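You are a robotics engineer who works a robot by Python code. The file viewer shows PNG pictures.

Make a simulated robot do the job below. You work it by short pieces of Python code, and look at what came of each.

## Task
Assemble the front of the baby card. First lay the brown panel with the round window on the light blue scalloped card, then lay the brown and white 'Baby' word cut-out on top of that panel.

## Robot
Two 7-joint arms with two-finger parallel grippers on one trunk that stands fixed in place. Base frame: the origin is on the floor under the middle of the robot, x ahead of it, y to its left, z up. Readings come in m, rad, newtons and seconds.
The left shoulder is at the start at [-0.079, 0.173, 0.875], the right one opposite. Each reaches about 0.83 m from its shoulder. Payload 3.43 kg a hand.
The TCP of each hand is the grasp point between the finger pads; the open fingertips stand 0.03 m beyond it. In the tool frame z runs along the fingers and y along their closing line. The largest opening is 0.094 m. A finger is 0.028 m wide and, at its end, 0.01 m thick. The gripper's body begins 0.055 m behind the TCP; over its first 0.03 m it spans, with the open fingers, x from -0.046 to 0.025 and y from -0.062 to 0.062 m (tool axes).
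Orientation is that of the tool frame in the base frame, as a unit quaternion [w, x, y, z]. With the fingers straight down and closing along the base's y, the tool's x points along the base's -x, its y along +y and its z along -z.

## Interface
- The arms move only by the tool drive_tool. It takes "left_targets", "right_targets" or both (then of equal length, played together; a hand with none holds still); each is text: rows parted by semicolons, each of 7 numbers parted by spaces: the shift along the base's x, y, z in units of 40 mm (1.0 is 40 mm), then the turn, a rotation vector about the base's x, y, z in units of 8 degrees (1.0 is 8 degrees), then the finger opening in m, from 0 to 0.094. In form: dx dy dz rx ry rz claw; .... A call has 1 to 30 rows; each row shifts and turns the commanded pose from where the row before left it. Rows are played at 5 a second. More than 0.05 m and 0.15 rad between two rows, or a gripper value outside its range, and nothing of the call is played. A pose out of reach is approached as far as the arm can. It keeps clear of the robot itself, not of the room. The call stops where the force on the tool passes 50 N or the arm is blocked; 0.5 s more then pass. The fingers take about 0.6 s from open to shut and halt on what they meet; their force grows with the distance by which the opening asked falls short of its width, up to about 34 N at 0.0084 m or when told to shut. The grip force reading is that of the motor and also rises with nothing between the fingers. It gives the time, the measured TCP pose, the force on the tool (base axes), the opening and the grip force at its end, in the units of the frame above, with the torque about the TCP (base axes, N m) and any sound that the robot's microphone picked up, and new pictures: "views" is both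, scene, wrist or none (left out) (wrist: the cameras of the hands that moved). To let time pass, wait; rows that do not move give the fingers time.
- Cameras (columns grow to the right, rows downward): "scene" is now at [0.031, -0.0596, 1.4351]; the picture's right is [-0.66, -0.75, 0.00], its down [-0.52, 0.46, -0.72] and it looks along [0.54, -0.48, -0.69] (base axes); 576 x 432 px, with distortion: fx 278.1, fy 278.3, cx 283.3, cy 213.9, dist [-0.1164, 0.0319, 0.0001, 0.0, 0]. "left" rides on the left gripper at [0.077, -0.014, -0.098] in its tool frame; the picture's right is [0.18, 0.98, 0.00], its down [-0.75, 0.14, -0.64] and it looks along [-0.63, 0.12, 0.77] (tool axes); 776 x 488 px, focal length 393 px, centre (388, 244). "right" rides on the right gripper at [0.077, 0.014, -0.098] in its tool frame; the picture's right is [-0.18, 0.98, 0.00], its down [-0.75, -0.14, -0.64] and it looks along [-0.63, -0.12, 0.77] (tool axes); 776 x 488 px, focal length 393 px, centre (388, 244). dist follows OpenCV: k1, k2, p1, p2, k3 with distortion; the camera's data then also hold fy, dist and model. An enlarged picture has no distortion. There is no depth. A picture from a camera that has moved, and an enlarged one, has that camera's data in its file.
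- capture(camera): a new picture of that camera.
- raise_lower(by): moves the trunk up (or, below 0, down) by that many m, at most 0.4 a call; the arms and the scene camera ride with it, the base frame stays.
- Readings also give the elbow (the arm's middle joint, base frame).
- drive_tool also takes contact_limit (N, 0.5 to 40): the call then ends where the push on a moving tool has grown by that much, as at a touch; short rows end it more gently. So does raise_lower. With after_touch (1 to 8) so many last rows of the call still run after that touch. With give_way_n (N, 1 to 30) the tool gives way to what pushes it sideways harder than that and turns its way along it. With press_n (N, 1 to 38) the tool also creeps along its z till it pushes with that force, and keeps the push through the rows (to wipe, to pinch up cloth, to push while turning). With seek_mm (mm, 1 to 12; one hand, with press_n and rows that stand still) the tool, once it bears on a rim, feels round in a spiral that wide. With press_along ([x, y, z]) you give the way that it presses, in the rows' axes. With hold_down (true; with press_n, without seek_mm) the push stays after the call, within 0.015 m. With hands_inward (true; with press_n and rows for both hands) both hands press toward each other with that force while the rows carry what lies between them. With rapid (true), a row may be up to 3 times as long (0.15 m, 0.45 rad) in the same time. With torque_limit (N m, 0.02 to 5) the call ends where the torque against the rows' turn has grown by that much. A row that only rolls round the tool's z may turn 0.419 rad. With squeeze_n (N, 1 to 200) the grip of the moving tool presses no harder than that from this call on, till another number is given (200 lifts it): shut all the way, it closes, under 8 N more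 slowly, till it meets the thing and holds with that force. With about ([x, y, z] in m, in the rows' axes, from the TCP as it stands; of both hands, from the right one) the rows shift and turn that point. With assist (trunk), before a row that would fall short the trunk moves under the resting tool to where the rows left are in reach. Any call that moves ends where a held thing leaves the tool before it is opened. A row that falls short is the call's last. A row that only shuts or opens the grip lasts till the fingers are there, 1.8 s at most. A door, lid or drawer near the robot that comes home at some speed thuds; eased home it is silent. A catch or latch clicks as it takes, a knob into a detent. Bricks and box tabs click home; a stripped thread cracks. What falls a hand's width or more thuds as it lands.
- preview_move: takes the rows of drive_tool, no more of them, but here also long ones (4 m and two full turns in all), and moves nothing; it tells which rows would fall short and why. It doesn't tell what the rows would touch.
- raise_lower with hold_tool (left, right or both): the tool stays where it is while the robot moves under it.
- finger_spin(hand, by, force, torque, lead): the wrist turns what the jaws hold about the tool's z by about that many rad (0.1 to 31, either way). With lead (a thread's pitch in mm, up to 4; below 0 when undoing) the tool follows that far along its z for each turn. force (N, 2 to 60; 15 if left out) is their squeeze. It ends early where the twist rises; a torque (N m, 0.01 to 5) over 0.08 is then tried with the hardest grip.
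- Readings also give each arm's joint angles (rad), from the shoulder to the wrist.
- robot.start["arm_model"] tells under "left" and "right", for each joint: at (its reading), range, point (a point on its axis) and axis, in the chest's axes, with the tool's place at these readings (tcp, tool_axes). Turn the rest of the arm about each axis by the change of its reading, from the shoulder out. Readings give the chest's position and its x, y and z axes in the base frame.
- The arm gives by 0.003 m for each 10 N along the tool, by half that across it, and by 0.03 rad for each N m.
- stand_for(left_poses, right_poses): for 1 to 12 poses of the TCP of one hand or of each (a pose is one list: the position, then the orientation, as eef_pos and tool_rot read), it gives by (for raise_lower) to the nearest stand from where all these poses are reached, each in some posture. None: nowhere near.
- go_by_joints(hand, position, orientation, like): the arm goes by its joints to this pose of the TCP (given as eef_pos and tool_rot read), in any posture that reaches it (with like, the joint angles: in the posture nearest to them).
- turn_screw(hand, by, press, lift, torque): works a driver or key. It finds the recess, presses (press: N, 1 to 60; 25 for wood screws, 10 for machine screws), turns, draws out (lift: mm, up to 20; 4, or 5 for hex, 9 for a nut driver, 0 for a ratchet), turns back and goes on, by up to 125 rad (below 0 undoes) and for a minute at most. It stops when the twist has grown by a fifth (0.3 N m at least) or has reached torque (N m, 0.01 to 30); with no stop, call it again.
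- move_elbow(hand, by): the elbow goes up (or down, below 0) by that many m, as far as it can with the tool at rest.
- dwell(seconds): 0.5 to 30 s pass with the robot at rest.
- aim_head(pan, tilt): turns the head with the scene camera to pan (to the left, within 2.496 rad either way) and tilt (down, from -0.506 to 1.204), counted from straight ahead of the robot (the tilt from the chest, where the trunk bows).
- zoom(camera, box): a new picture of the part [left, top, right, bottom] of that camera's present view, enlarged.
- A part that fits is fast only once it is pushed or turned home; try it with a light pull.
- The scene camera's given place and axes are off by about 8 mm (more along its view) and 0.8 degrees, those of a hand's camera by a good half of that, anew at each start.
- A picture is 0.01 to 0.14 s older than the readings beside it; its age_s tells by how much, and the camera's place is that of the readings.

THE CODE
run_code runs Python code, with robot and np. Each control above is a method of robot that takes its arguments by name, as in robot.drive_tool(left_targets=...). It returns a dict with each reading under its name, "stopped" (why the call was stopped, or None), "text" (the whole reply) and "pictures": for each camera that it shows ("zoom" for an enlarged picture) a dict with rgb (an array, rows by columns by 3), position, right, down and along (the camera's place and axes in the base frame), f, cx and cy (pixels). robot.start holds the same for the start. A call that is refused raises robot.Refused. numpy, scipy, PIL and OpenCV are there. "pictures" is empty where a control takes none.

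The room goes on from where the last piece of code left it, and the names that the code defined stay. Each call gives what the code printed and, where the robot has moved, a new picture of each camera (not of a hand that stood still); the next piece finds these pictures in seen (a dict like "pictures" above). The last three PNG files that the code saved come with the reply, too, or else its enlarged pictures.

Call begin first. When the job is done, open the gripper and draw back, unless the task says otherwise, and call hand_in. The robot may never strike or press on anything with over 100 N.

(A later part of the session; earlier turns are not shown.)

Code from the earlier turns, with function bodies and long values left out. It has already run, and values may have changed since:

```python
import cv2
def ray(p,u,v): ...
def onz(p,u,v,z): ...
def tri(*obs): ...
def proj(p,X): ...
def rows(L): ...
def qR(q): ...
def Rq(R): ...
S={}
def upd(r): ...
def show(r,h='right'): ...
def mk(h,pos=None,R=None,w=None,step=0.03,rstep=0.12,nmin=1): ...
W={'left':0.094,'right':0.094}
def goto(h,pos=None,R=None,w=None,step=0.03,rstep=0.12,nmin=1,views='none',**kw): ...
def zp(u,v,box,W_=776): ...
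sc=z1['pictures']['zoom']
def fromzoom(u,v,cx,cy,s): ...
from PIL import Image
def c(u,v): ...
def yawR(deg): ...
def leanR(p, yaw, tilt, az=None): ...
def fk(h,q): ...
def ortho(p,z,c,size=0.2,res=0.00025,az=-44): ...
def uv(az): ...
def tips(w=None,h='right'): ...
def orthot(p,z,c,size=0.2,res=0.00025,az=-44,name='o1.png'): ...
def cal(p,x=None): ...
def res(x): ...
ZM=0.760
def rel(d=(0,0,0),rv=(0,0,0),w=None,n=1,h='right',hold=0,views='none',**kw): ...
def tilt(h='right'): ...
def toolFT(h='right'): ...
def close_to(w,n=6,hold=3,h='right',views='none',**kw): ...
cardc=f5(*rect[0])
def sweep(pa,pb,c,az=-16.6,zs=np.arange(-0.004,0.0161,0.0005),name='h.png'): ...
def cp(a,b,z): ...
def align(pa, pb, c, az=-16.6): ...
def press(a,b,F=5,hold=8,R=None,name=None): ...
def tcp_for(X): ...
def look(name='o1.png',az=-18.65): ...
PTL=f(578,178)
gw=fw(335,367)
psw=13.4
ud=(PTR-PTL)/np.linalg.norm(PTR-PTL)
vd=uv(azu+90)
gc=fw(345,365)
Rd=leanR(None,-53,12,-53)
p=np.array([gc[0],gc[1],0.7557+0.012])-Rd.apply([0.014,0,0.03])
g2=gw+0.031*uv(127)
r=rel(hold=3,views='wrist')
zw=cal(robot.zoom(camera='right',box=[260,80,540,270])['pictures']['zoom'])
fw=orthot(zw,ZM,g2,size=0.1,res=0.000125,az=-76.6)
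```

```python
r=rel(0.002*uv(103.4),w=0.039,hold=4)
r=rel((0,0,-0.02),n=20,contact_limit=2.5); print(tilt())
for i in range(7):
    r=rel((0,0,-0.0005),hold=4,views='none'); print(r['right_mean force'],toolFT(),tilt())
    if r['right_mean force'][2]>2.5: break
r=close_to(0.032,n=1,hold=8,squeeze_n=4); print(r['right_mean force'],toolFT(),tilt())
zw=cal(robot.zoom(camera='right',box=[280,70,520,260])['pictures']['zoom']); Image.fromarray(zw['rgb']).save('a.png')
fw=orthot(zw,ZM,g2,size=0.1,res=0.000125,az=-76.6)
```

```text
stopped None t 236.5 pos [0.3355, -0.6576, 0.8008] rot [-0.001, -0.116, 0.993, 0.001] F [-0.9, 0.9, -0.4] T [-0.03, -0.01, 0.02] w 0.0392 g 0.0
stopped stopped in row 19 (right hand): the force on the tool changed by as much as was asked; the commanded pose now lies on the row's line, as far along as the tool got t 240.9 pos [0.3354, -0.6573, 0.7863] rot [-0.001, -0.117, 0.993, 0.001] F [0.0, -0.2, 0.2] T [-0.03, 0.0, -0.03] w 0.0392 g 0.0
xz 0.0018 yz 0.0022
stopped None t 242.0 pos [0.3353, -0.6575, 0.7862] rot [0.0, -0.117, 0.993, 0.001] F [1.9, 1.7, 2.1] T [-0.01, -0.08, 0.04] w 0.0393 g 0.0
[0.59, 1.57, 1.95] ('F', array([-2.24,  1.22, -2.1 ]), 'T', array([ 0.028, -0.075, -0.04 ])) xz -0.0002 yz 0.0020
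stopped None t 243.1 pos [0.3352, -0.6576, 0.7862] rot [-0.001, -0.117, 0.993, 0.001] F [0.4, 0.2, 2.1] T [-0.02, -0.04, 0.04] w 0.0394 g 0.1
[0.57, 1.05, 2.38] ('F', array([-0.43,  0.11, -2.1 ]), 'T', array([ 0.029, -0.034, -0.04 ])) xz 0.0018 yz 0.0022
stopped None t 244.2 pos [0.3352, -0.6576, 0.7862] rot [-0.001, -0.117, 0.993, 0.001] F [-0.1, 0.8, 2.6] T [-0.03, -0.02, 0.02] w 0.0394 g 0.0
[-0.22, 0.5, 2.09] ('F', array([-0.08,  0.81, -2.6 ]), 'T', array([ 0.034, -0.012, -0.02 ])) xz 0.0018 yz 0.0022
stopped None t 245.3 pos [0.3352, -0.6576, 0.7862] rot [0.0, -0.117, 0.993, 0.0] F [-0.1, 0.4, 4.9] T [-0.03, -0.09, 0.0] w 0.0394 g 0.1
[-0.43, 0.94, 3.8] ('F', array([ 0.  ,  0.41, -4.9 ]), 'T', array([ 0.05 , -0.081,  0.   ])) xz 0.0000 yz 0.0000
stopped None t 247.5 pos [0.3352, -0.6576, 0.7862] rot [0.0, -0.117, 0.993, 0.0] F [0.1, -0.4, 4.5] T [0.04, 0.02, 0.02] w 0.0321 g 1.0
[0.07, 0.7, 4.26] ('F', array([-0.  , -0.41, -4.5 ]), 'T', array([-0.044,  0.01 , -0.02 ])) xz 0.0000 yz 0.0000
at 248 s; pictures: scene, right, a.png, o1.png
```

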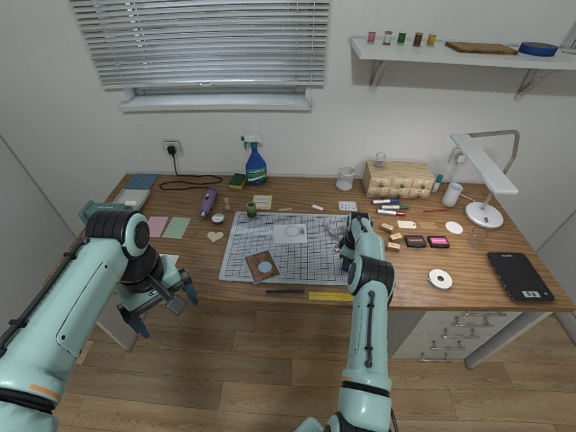

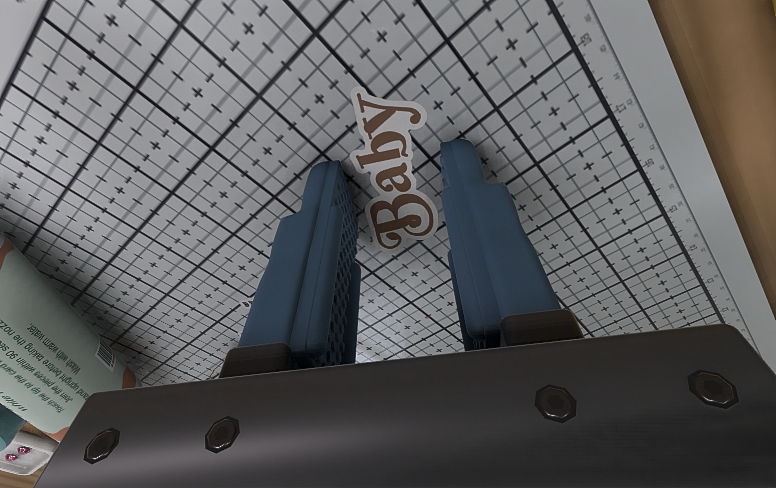

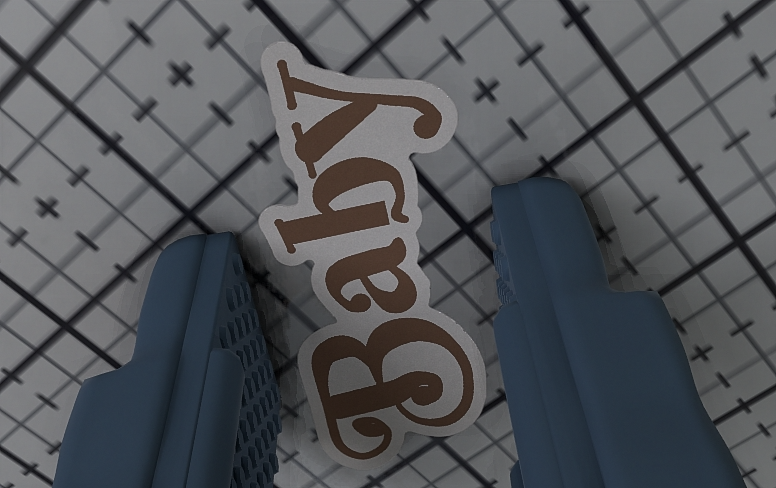

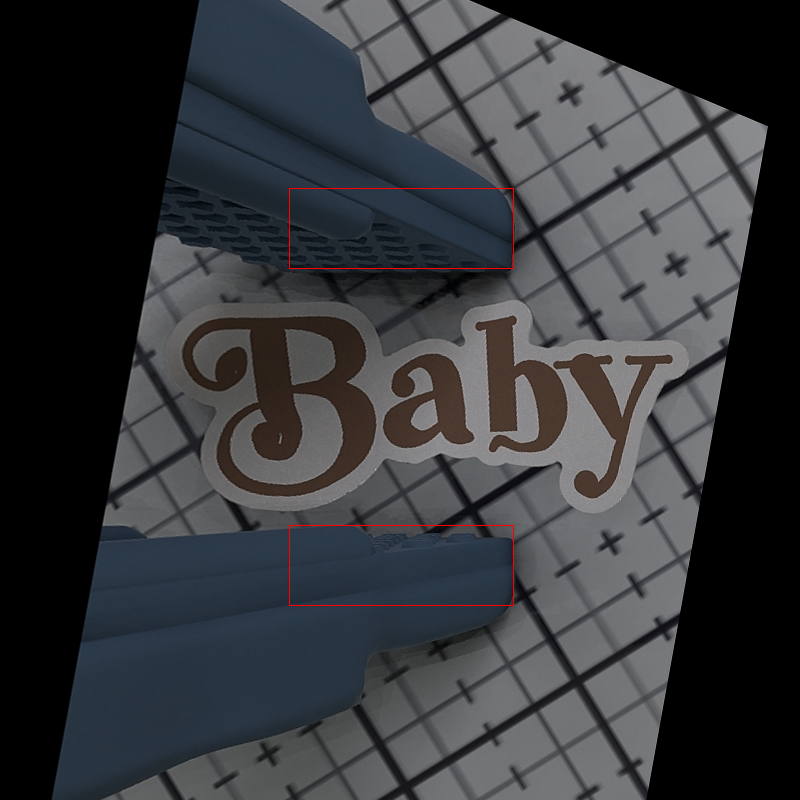

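```python
r=close_to(0.0275,n=1,hold=8,squeeze_n=3); print(r['right_mean force'],toolFT(),tilt())
zw=cal(robot.zoom(camera='right',box=[280,70,520,260])['pictures']['zoom']); Image.fromarray(zw['rgb']).save('a.png')
fw=orthot(zw,ZM,g2,size=0.1,res=0.000125,az=-76.6)
```

```text
stopped None t 249.9 pos [0.3351, -0.6574, 0.7862] rot [0.0, -0.117, 0.993, 0.0] F [-1.0, 0.3, 4.1] T [0.03, 0.03, 0.0] w 0.0293 g 4.3
[-0.09, 0.27, 4.61] ('F', array([ 0.9 ,  0.52, -4.1 ]), 'T', array([-0.036,  0.022,  0.   ])) xz 0.0000 yz 0.0000
at 250 s; pictures: scene, a.png, o1.png
```

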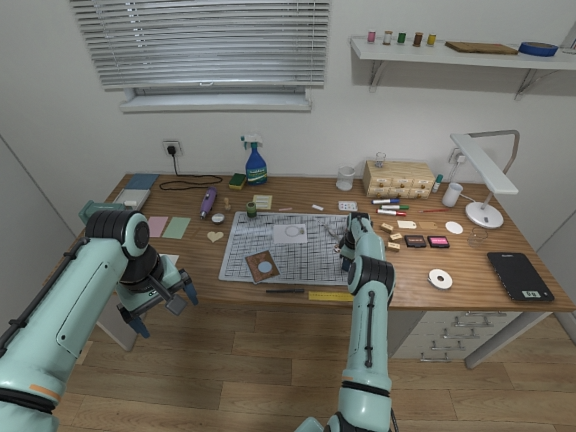

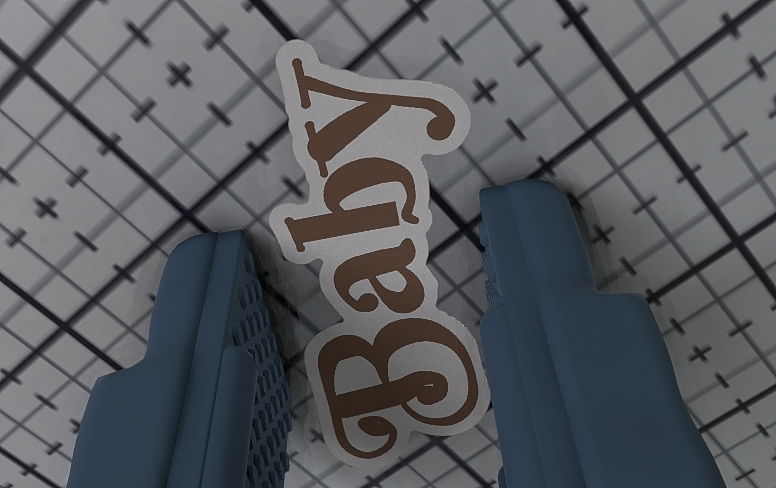

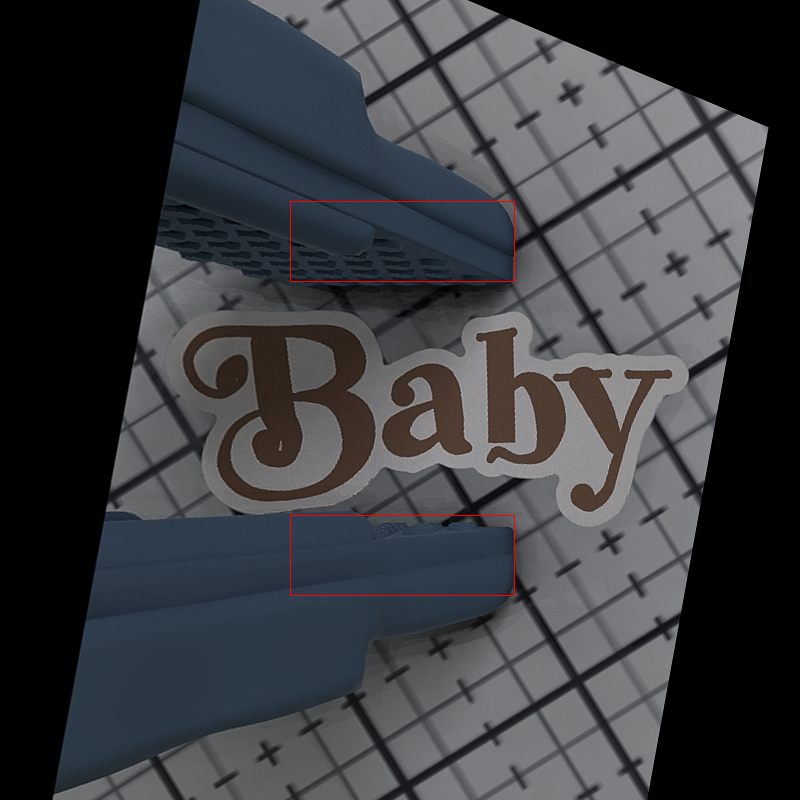

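```python
r=rel((0,0,0.010),n=10,hold=3); print(r['right_mean force'],toolFT(),tilt())
zw=cal(robot.zoom(camera='right',box=[280,70,520,260])['pictures']['zoom']); Image.fromarray(zw['rgb']).save('a.png')
```

```text
stopped None t 252.6 pos [0.3365, -0.6567, 0.7939] rot [0.0, -0.117, 0.993, 0.0] F [0.7, 0.2, 0.2] T [-0.01, -0.04, -0.01] w 0.0285 g 3.1
[0.04, 0.36, 0.03] ('F', array([-0.73,  0.03, -0.2 ]), 'T', array([ 0.019, -0.037,  0.01 ])) xz 0.0000 yz 0.0000
at 253 s; pictures: scene, right, a.png
```

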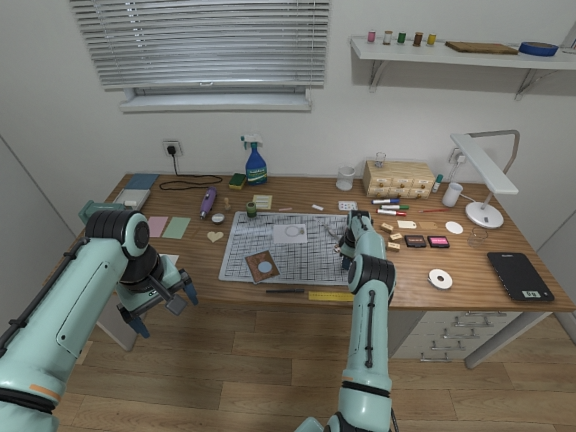

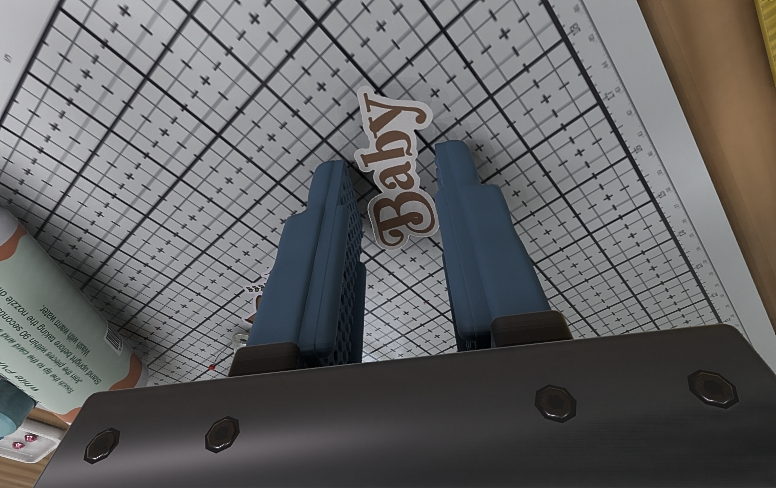

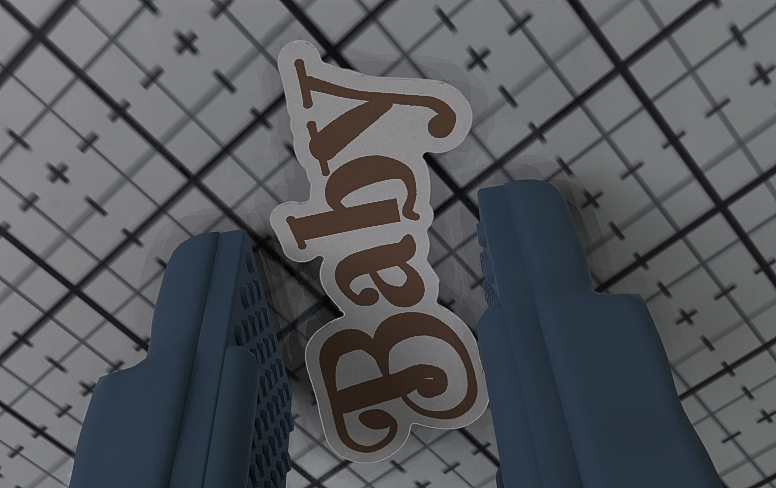

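```python
r=rel((0,0,0.04),n=8,hold=1)
wordc=PTL+0.0375*ud-0.018*vd
Rp=leanR(None,-17.4,12,-17.4)
def wpose(hc):
    p=wordc-Rp.apply([0.0032,0.0024,0.03]); p[2]=0.7557+hc-Rp.apply([0.014,0,0.03])[2]; return p
print(wpose(0.006))
print(robot.preview_move(right_targets=rows(mk('right',wpose(0.006),Rp,W['right'])))['text'])
r=goto('right',[0.46,-0.54,0.84],leanR(None,-3,7,-17.4),step=0.012,rstep=0.05)
r=goto('right',wpose(0.04),Rp,step=0.012,rstep=0.05); r=rel(hold=2)
r=goto('right',wpose(0.016),Rp,step=0.005); r=rel(hold=3,views='wrist')
pc=cal(r['pictures']['right'])
def wordoverlay(pc,name='o1.png'):
    im,f=ortho(pc,ZM+0.001,cardc,az=-18.65); im=im.copy()
    R=qR(S['right_tool_rot']);p=np.array(S['right_eef_pos']); c=np.array(cardc)
    P_=[p+R.apply([x,y,0.03]) for x,y in((-.0294,-.0109),(.0359,-.0095),(.0352,.0165),(-.030,.0145))]
    q=np.array([[400+(t-c)[:2]@uv(-108.65)[:2]/.00025,400-(t-c)[:2]@uv(-18.65)[:2]/.00025] for t in P_])
    cv2.polylines(im,[np.round(q).astype(np.int32)],True,(255,0,0),1); Image.fromarray(im).save(name); print(q)
wordoverlay(pc)
```

```text
stopped None t 254.8 pos [0.336, -0.6568, 0.8342] rot [0.0, -0.117, 0.993, 0.0] F [0.7, 1.7, -0.2] T [0.03, -0.01, 0.01] w 0.0285 g 3.0
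[ 0.5644 -0.4549  0.794 ]
every row is in reach
stopped None t 258.4 pos [0.4598, -0.5387, 0.8384] rot [0.058, 0.026, 0.998, -0.013] F [-0.2, 0.2, -0.2] T [0.02, 0.02, 0.01] w 0.0285 g 2.8
stopped None t 261.2 pos [0.5641, -0.4558, 0.8284] rot [0.102, 0.148, 0.984, -0.018] F [-0.4, 0.2, -0.2] T [0.02, 0.01, 0.01] w 0.0285 g 2.5
stopped None t 261.9 pos [0.5642, -0.4556, 0.8285] rot [0.103, 0.148, 0.983, -0.017] F [0.6, 0.4, 0.1] T [0.01, -0.02, 0.04] w 0.0285 g 2.3
stopped None t 263.4 pos [0.5634, -0.4546, 0.8042] rot [0.102, 0.152, 0.983, -0.017] F [-0.1, -0.1, 0.0] T [0.04, -0.01, 0.0] w 0.0285 g 2.6
stopped None t 264.2 pos [0.5633, -0.4546, 0.804] rot [0.102, 0.152, 0.983, -0.017] F [-0.1, 0.6, 0.2] T [0.03, 0.01, 0.04] w 0.0285 g 2.4
[[556.6408 203.8015]
 [555.8811 459.4741]
 [451.8471 458.6506]
 [455.0139 203.3252]]
at 264 s; pictures: scene, right, o1.png
```

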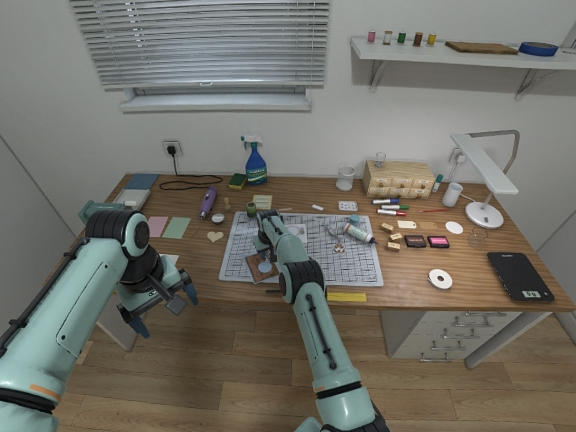

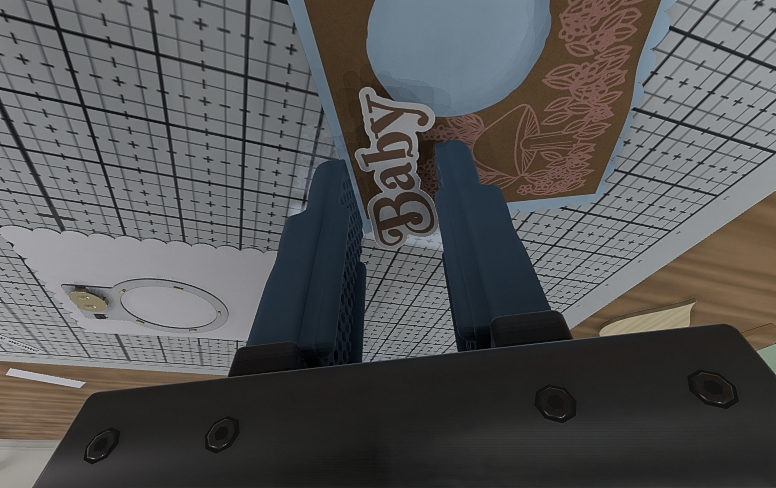

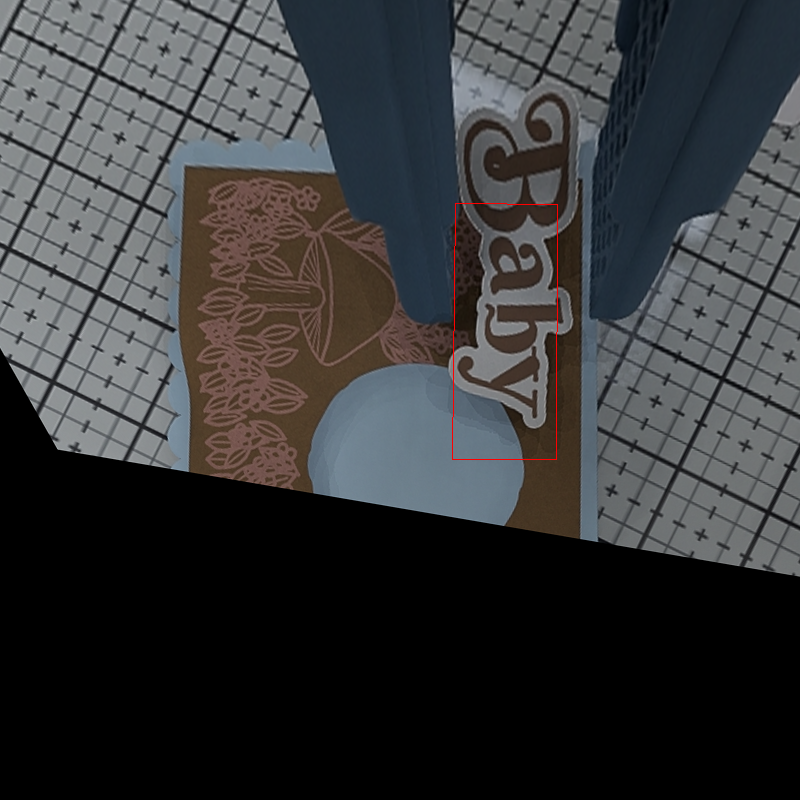

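```python
r=rel(0.002*uv(-18.65)+0.002*uv(-108.65)+np.array([0,0,-0.004]),n=4,hold=3)
r=rel((0,0,-0.0055),n=6,hold=3,views='wrist')
pc=cal(r['pictures']['right']); wordoverlay(pc)
z=robot.zoom(camera='right',box=[280,70,520,260]);Image.fromarray(z['pictures']['zoom']['rgb']).save('a.png')
```

```text
stopped None t 265.7 pos [0.5659, -0.4588, 0.8019] rot [0.102, 0.152, 0.983, -0.017] F [0.0, -0.4, 0.1] T [0.0, 0.02, -0.01] w 0.0285 g 2.5
stopped None t 267.6 pos [0.5643, -0.4582, 0.7946] rot [0.101, 0.152, 0.983, -0.017] F [-0.7, 0.5, 0.2] T [0.0, 0.01, -0.01] w 0.0285 g 2.5
[[569.0421 195.5909]
 [568.2918 451.3683]
 [464.2578 450.5406]
 [467.4151 195.1106]]
at 268 s; pictures: scene, right, o1.png, a.png
```

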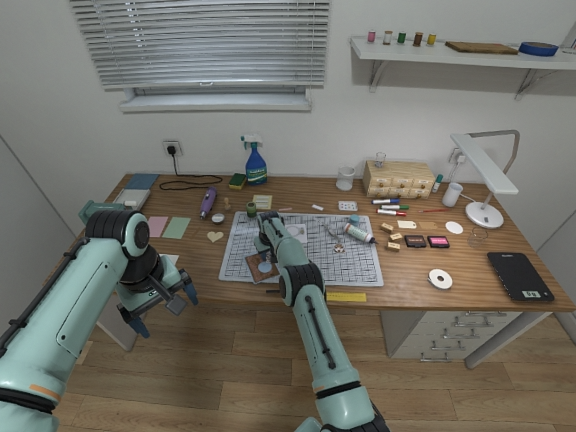

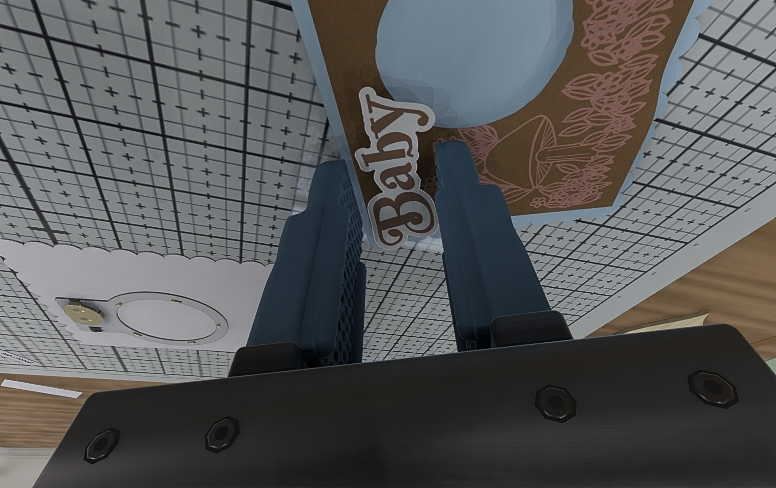

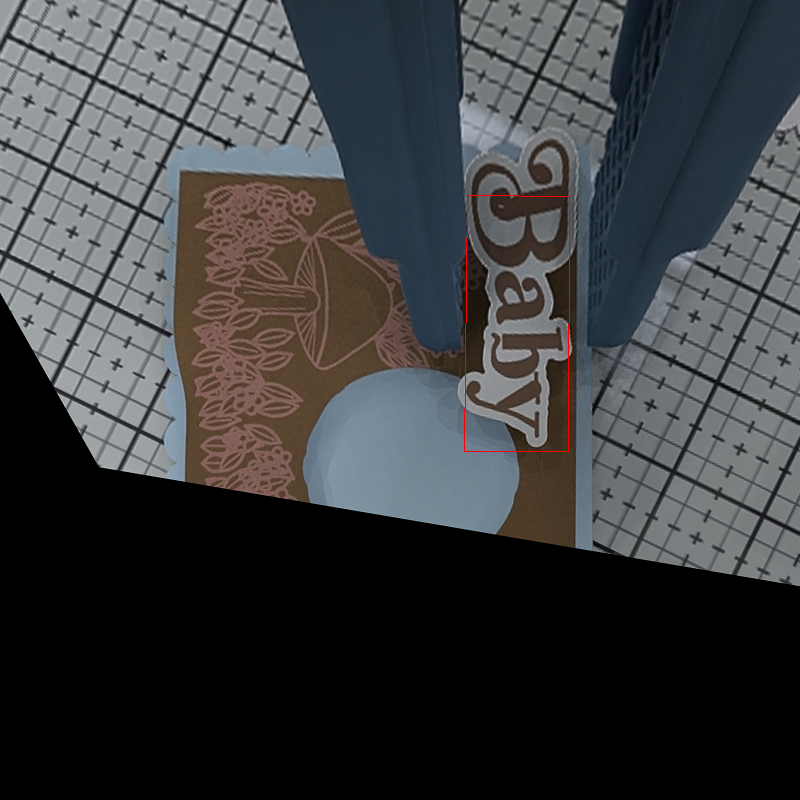

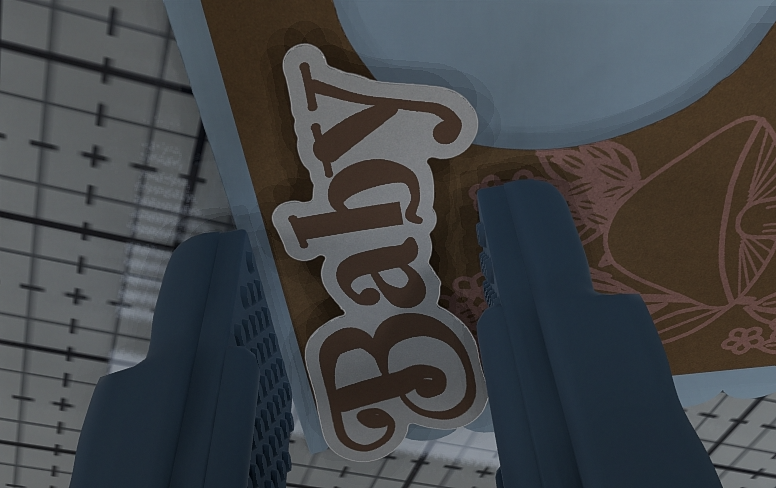

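```python
r=rel(0.0015*uv(71.35)+np.array([0,0,-0.0018]),n=3,hold=3,views='wrist')
pc=cal(r['pictures']['right']); wordoverlay(pc,'o2.png')
r=close_to(0.036,n=2,hold=5,views='wrist')
pc=cal(r['pictures']['right']); wordoverlay(pc)
```

```text
stopped None t 268.9 pos [0.5668, -0.456, 0.7931] rot [0.102, 0.152, 0.983, -0.017] F [0.1, 0.2, -0.8] T [0.01, -0.01, 0.03] w 0.0285 g 2.6
[[557.4698 188.7459]
 [556.71   444.4185]
 [452.6761 443.595 ]
 [455.8428 188.2695]]
stopped None t 270.5 pos [0.5668, -0.4561, 0.793] rot [0.102, 0.152, 0.983, -0.017] F [0.7, 0.2, -0.1] T [-0.01, 0.0, -0.01] w 0.0358 g 0.1
[[557.8488 188.6179]
 [557.089  444.2905]
 [453.0551 443.4671]
 [456.2218 188.1416]]
at 271 s; pictures: scene, right, o2.png, o1.png
```

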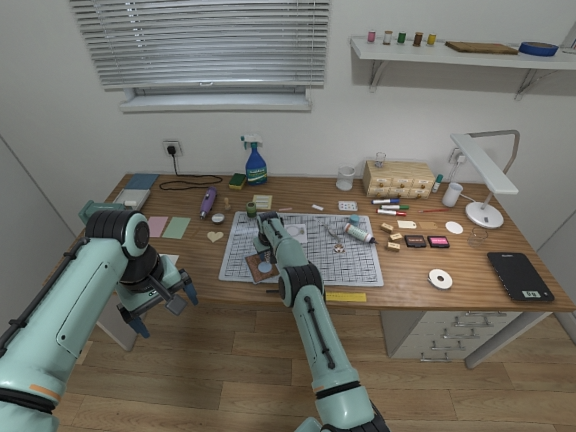

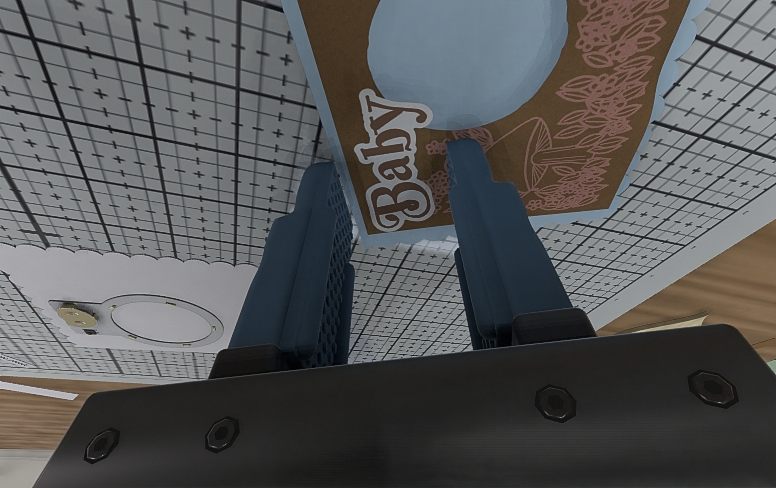

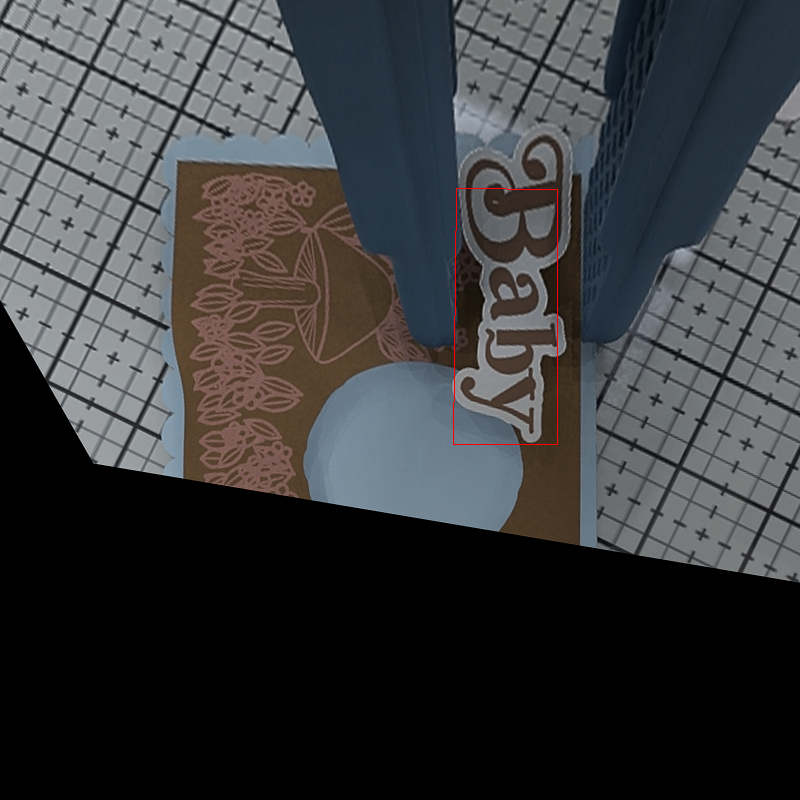

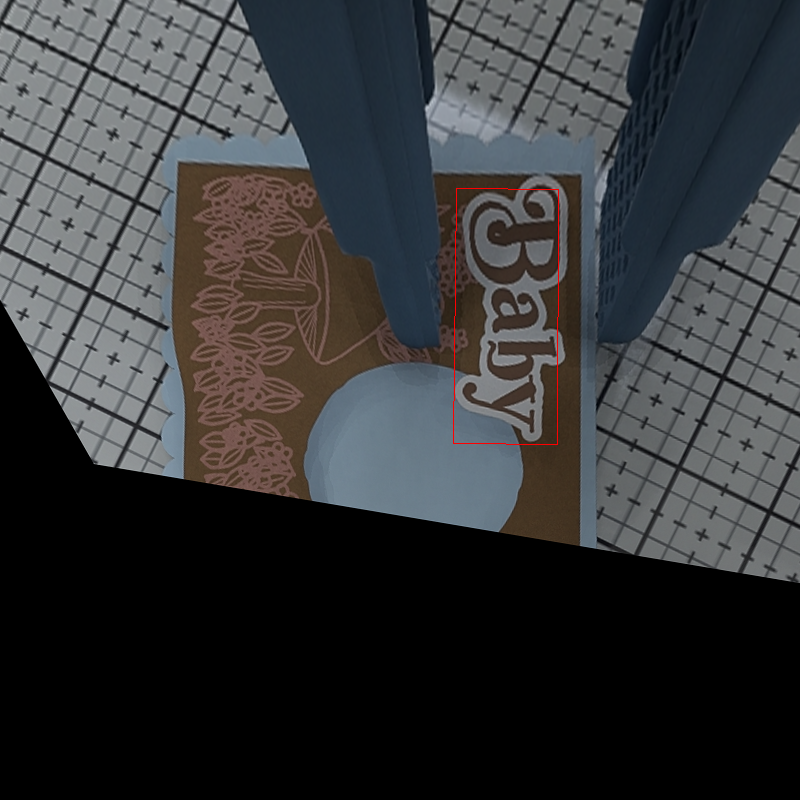

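```python
r=rel((0,0,0.006),n=4); r=rel((-0.005,0,0.03),n=5,squeeze_n=200)
r=goto('right',[0.535,-0.40,0.86],yawR(-85),w=0.094); r=rel(hold=3)
zq2=cal(robot.zoom(camera='right',box=[230,10,600,270])['pictures']['zoom'])
zq1,f=look()
H,Q=sweep(zq1,align(zq1,zq2,cardc),cardc)
Image.fromarray(zq2['rgb']).save('a.png')
```

```text
stopped None t 271.8 pos [0.5655, -0.4537, 0.7993] rot [0.101, 0.152, 0.983, -0.017] F [-0.3, 0.2, 0.7] T [0.01, 0.01, 0.04] w 0.0358 g 0.1
stopped None t 273.4 pos [0.5611, -0.4556, 0.8279] rot [0.102, 0.152, 0.983, -0.017] F [-0.5, 0.9, 0.1] T [0.02, -0.01, 0.02] w 0.0358 g 0.1
stopped None t 275.9 pos [0.536, -0.4, 0.8603] rot [0.003, 0.677, 0.736, 0.001] F [0.1, -0.4, -0.7] T [0.0, -0.02, 0.0] w 0.0941 g 0.1
stopped None t 276.7 pos [0.5359, -0.4001, 0.8599] rot [0.001, 0.676, 0.737, 0.001] F [0.3, -0.2, -0.6] T [-0.03, 0.01, -0.05] w 0.0941 g 0.1
stopped None t 279.3 pos [0.5032, -0.4155, 0.8614] rot [0.002, 0.174, 0.985, 0.0] F [0.1, -0.3, 0.5] T [-0.01, -0.03, -0.03] w 0.0941 g 0.1
stopped None t 280.1 pos [0.5032, -0.4155, 0.8614] rot [0.002, 0.174, 0.985, 0.0] F [0.7, 0.4, 0.8] T [0.0, 0.01, -0.01] w 0.0941 g 0.0
align -2.220446049250313e-16 -2.0 -0.4
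at 280 s; pictures: scene, right, o1.png, h.png, a.png
```

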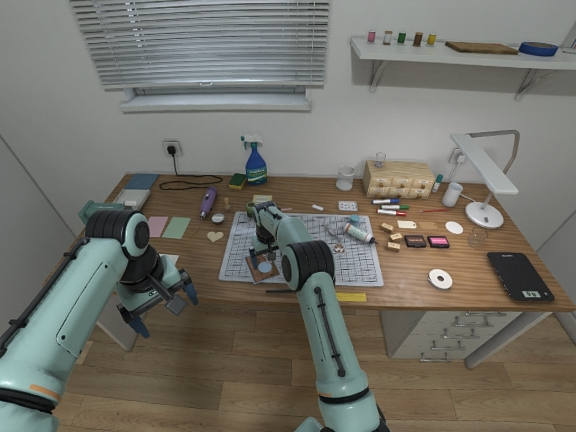

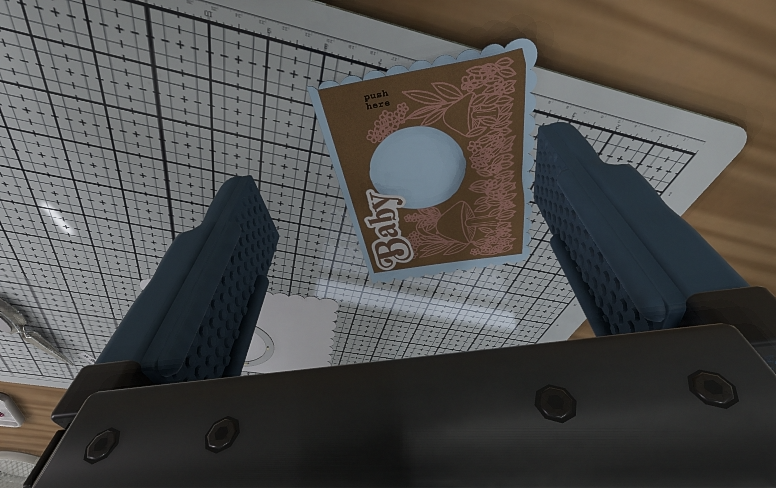

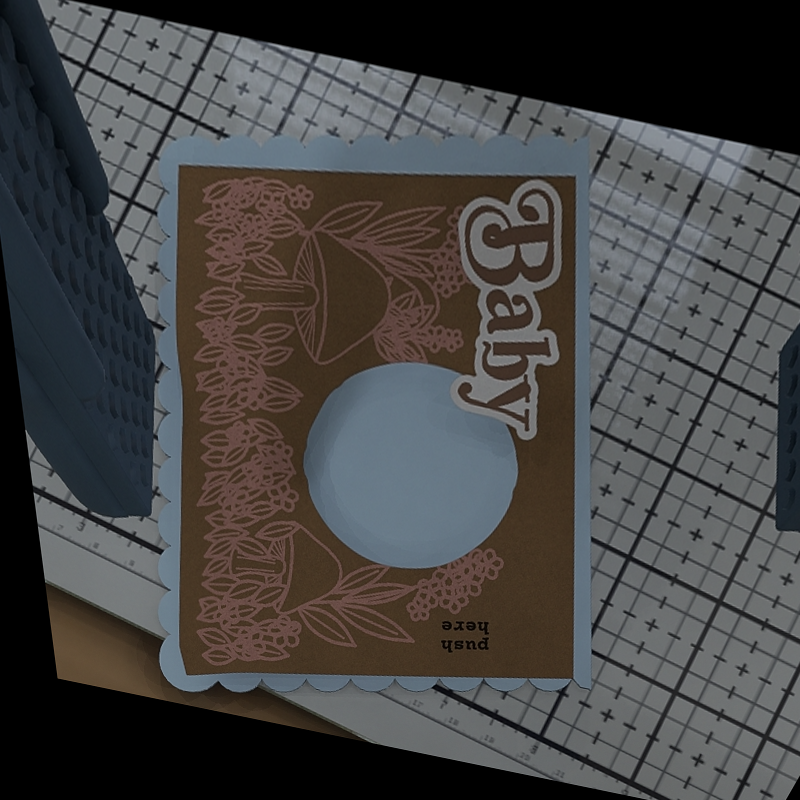

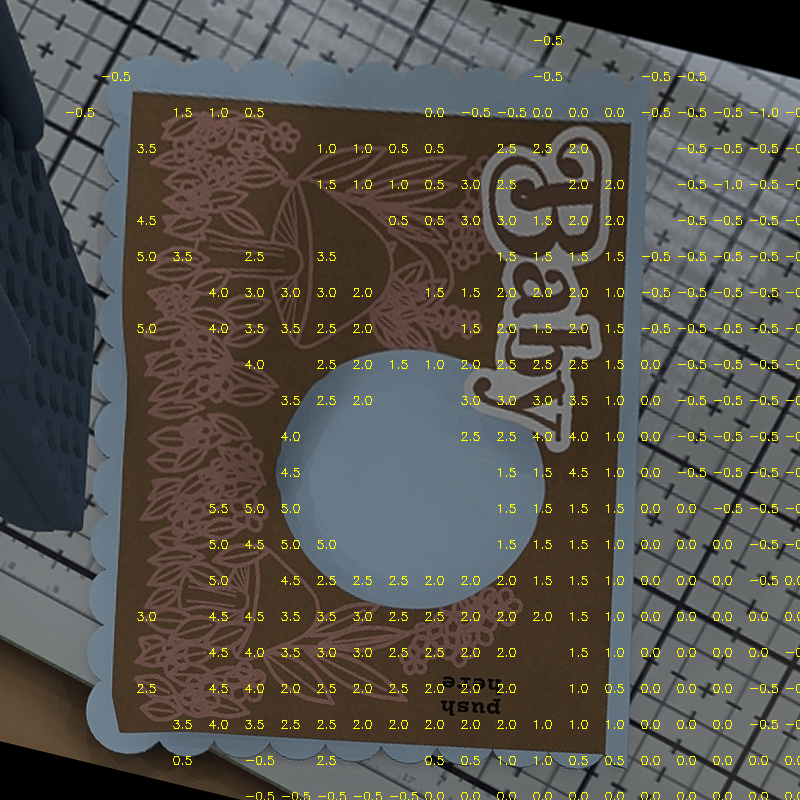

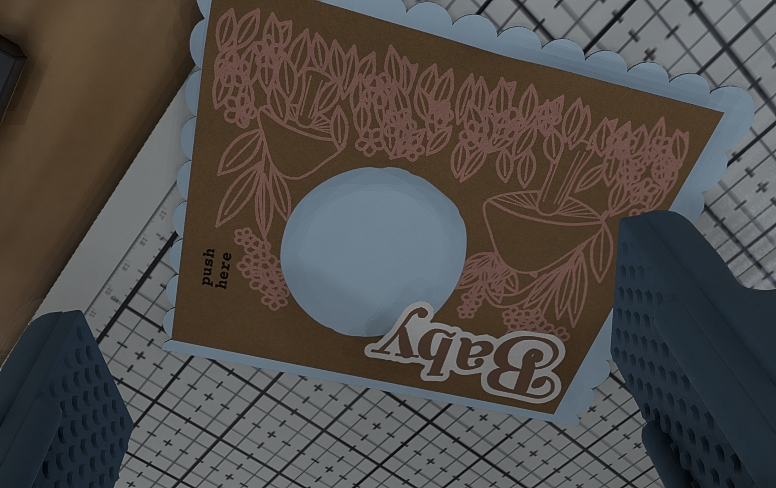

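```python
p=[0.47,-0.41,0.83]; Rl=leanR(p,-18.6,30,-18.6)
r=goto('right',p,Rl,step=0.01); r=rel(hold=2,views='wrist'); pl1=cal(r['pictures']['right'])
u,v=proj(pl1,[0.54,-0.42,0.761])
z=robot.zoom(camera='right',box=[int(u-150),int(v-100),int(u+150),int(v+90)])
Image.fromarray(z['pictures']['zoom']['rgb'][::-1,::-1]).save('a.png')
r=goto('right',[0.40,-0.42,0.93],yawR(-10))
r=goto('right',[0.12,-0.43,1.05],yawR(0))
r=upd(robot.dwell(seconds=2))
ze=robot.zoom(camera='scene',box=[200,185,400,320])['pictures']['zoom']
i1=ortho(sc,0.757,[0.47,-0.58],size=0.7,res=0.001)[0]; i2=ortho(ze,0.757,[0.47,-0.58],size=0.7,res=0.001)[0]
Image.fromarray(np.hstack([i1,i2])).save('b.png')
```

```text
stopped None t 281.8 pos [0.4713, -0.4096, 0.8306] rot [0.254, 0.156, 0.954, -0.042] F [-0.7, 0.2, -0.1] T [-0.01, 0.04, -0.03] w 0.0941 g 0.1
stopped None t 282.5 pos [0.471, -0.4097, 0.8306] rot [0.253, 0.157, 0.954, -0.042] F [-0.4, 0.7, 0.1] T [0.02, -0.02, -0.02] w 0.0941 g 0.1
stopped None t 284.3 pos [0.4009, -0.4194, 0.9291] rot [0.003, 0.083, 0.997, -0.001] F [0.5, 0.7, 0.7] T [0.0, 0.01, 0.0] w 0.0941 g 0.0
stopped None t 287.0 pos [0.1189, -0.4315, 1.0489] rot [0.002, 0.002, 1.0, 0.001] F [0.9, 0.6, 0.5] T [-0.02, 0.0, 0.0] w 0.0941 g 0.0
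at 289 s; pictures: scene, right, a.png, b.png
```

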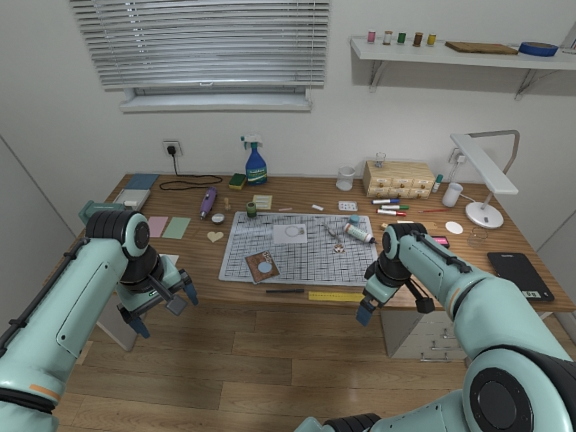

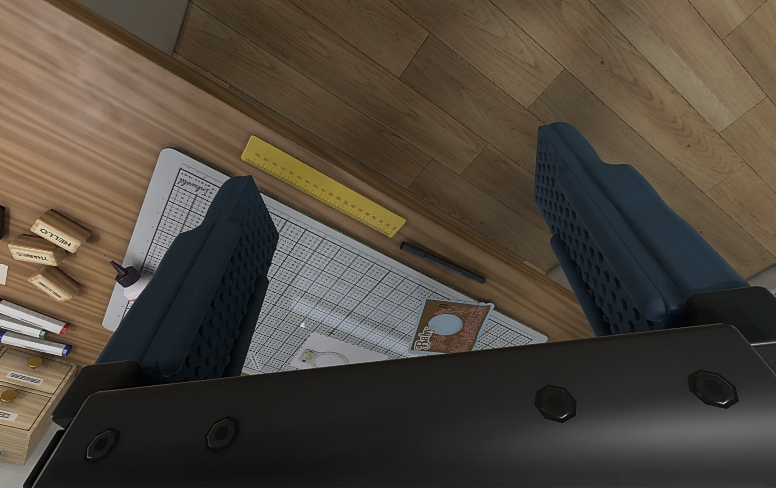

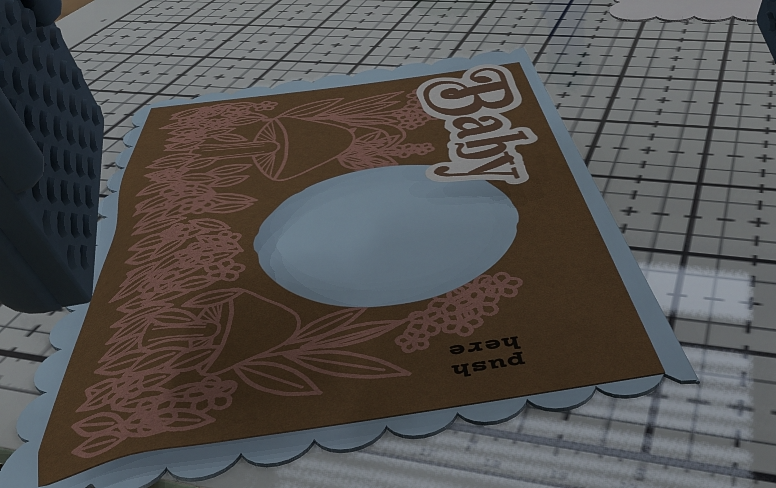

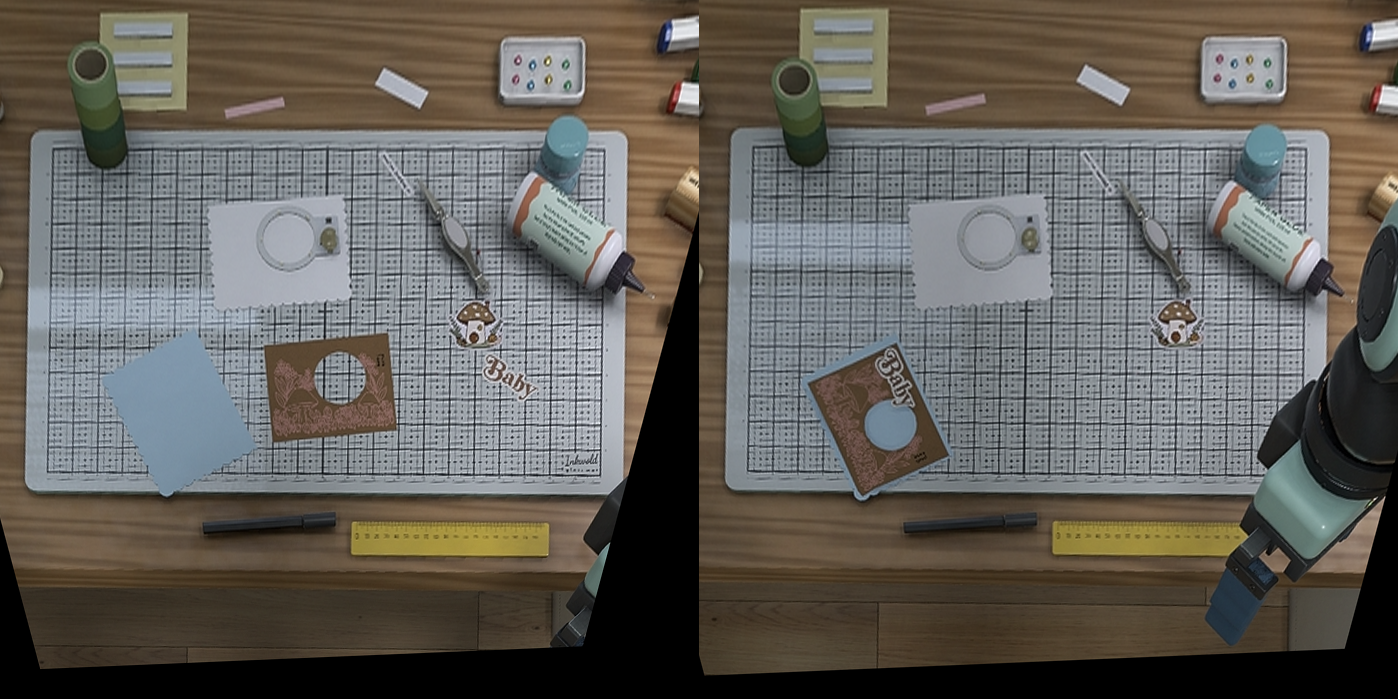

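Request:
hand_in()

```text
Handed in.
```

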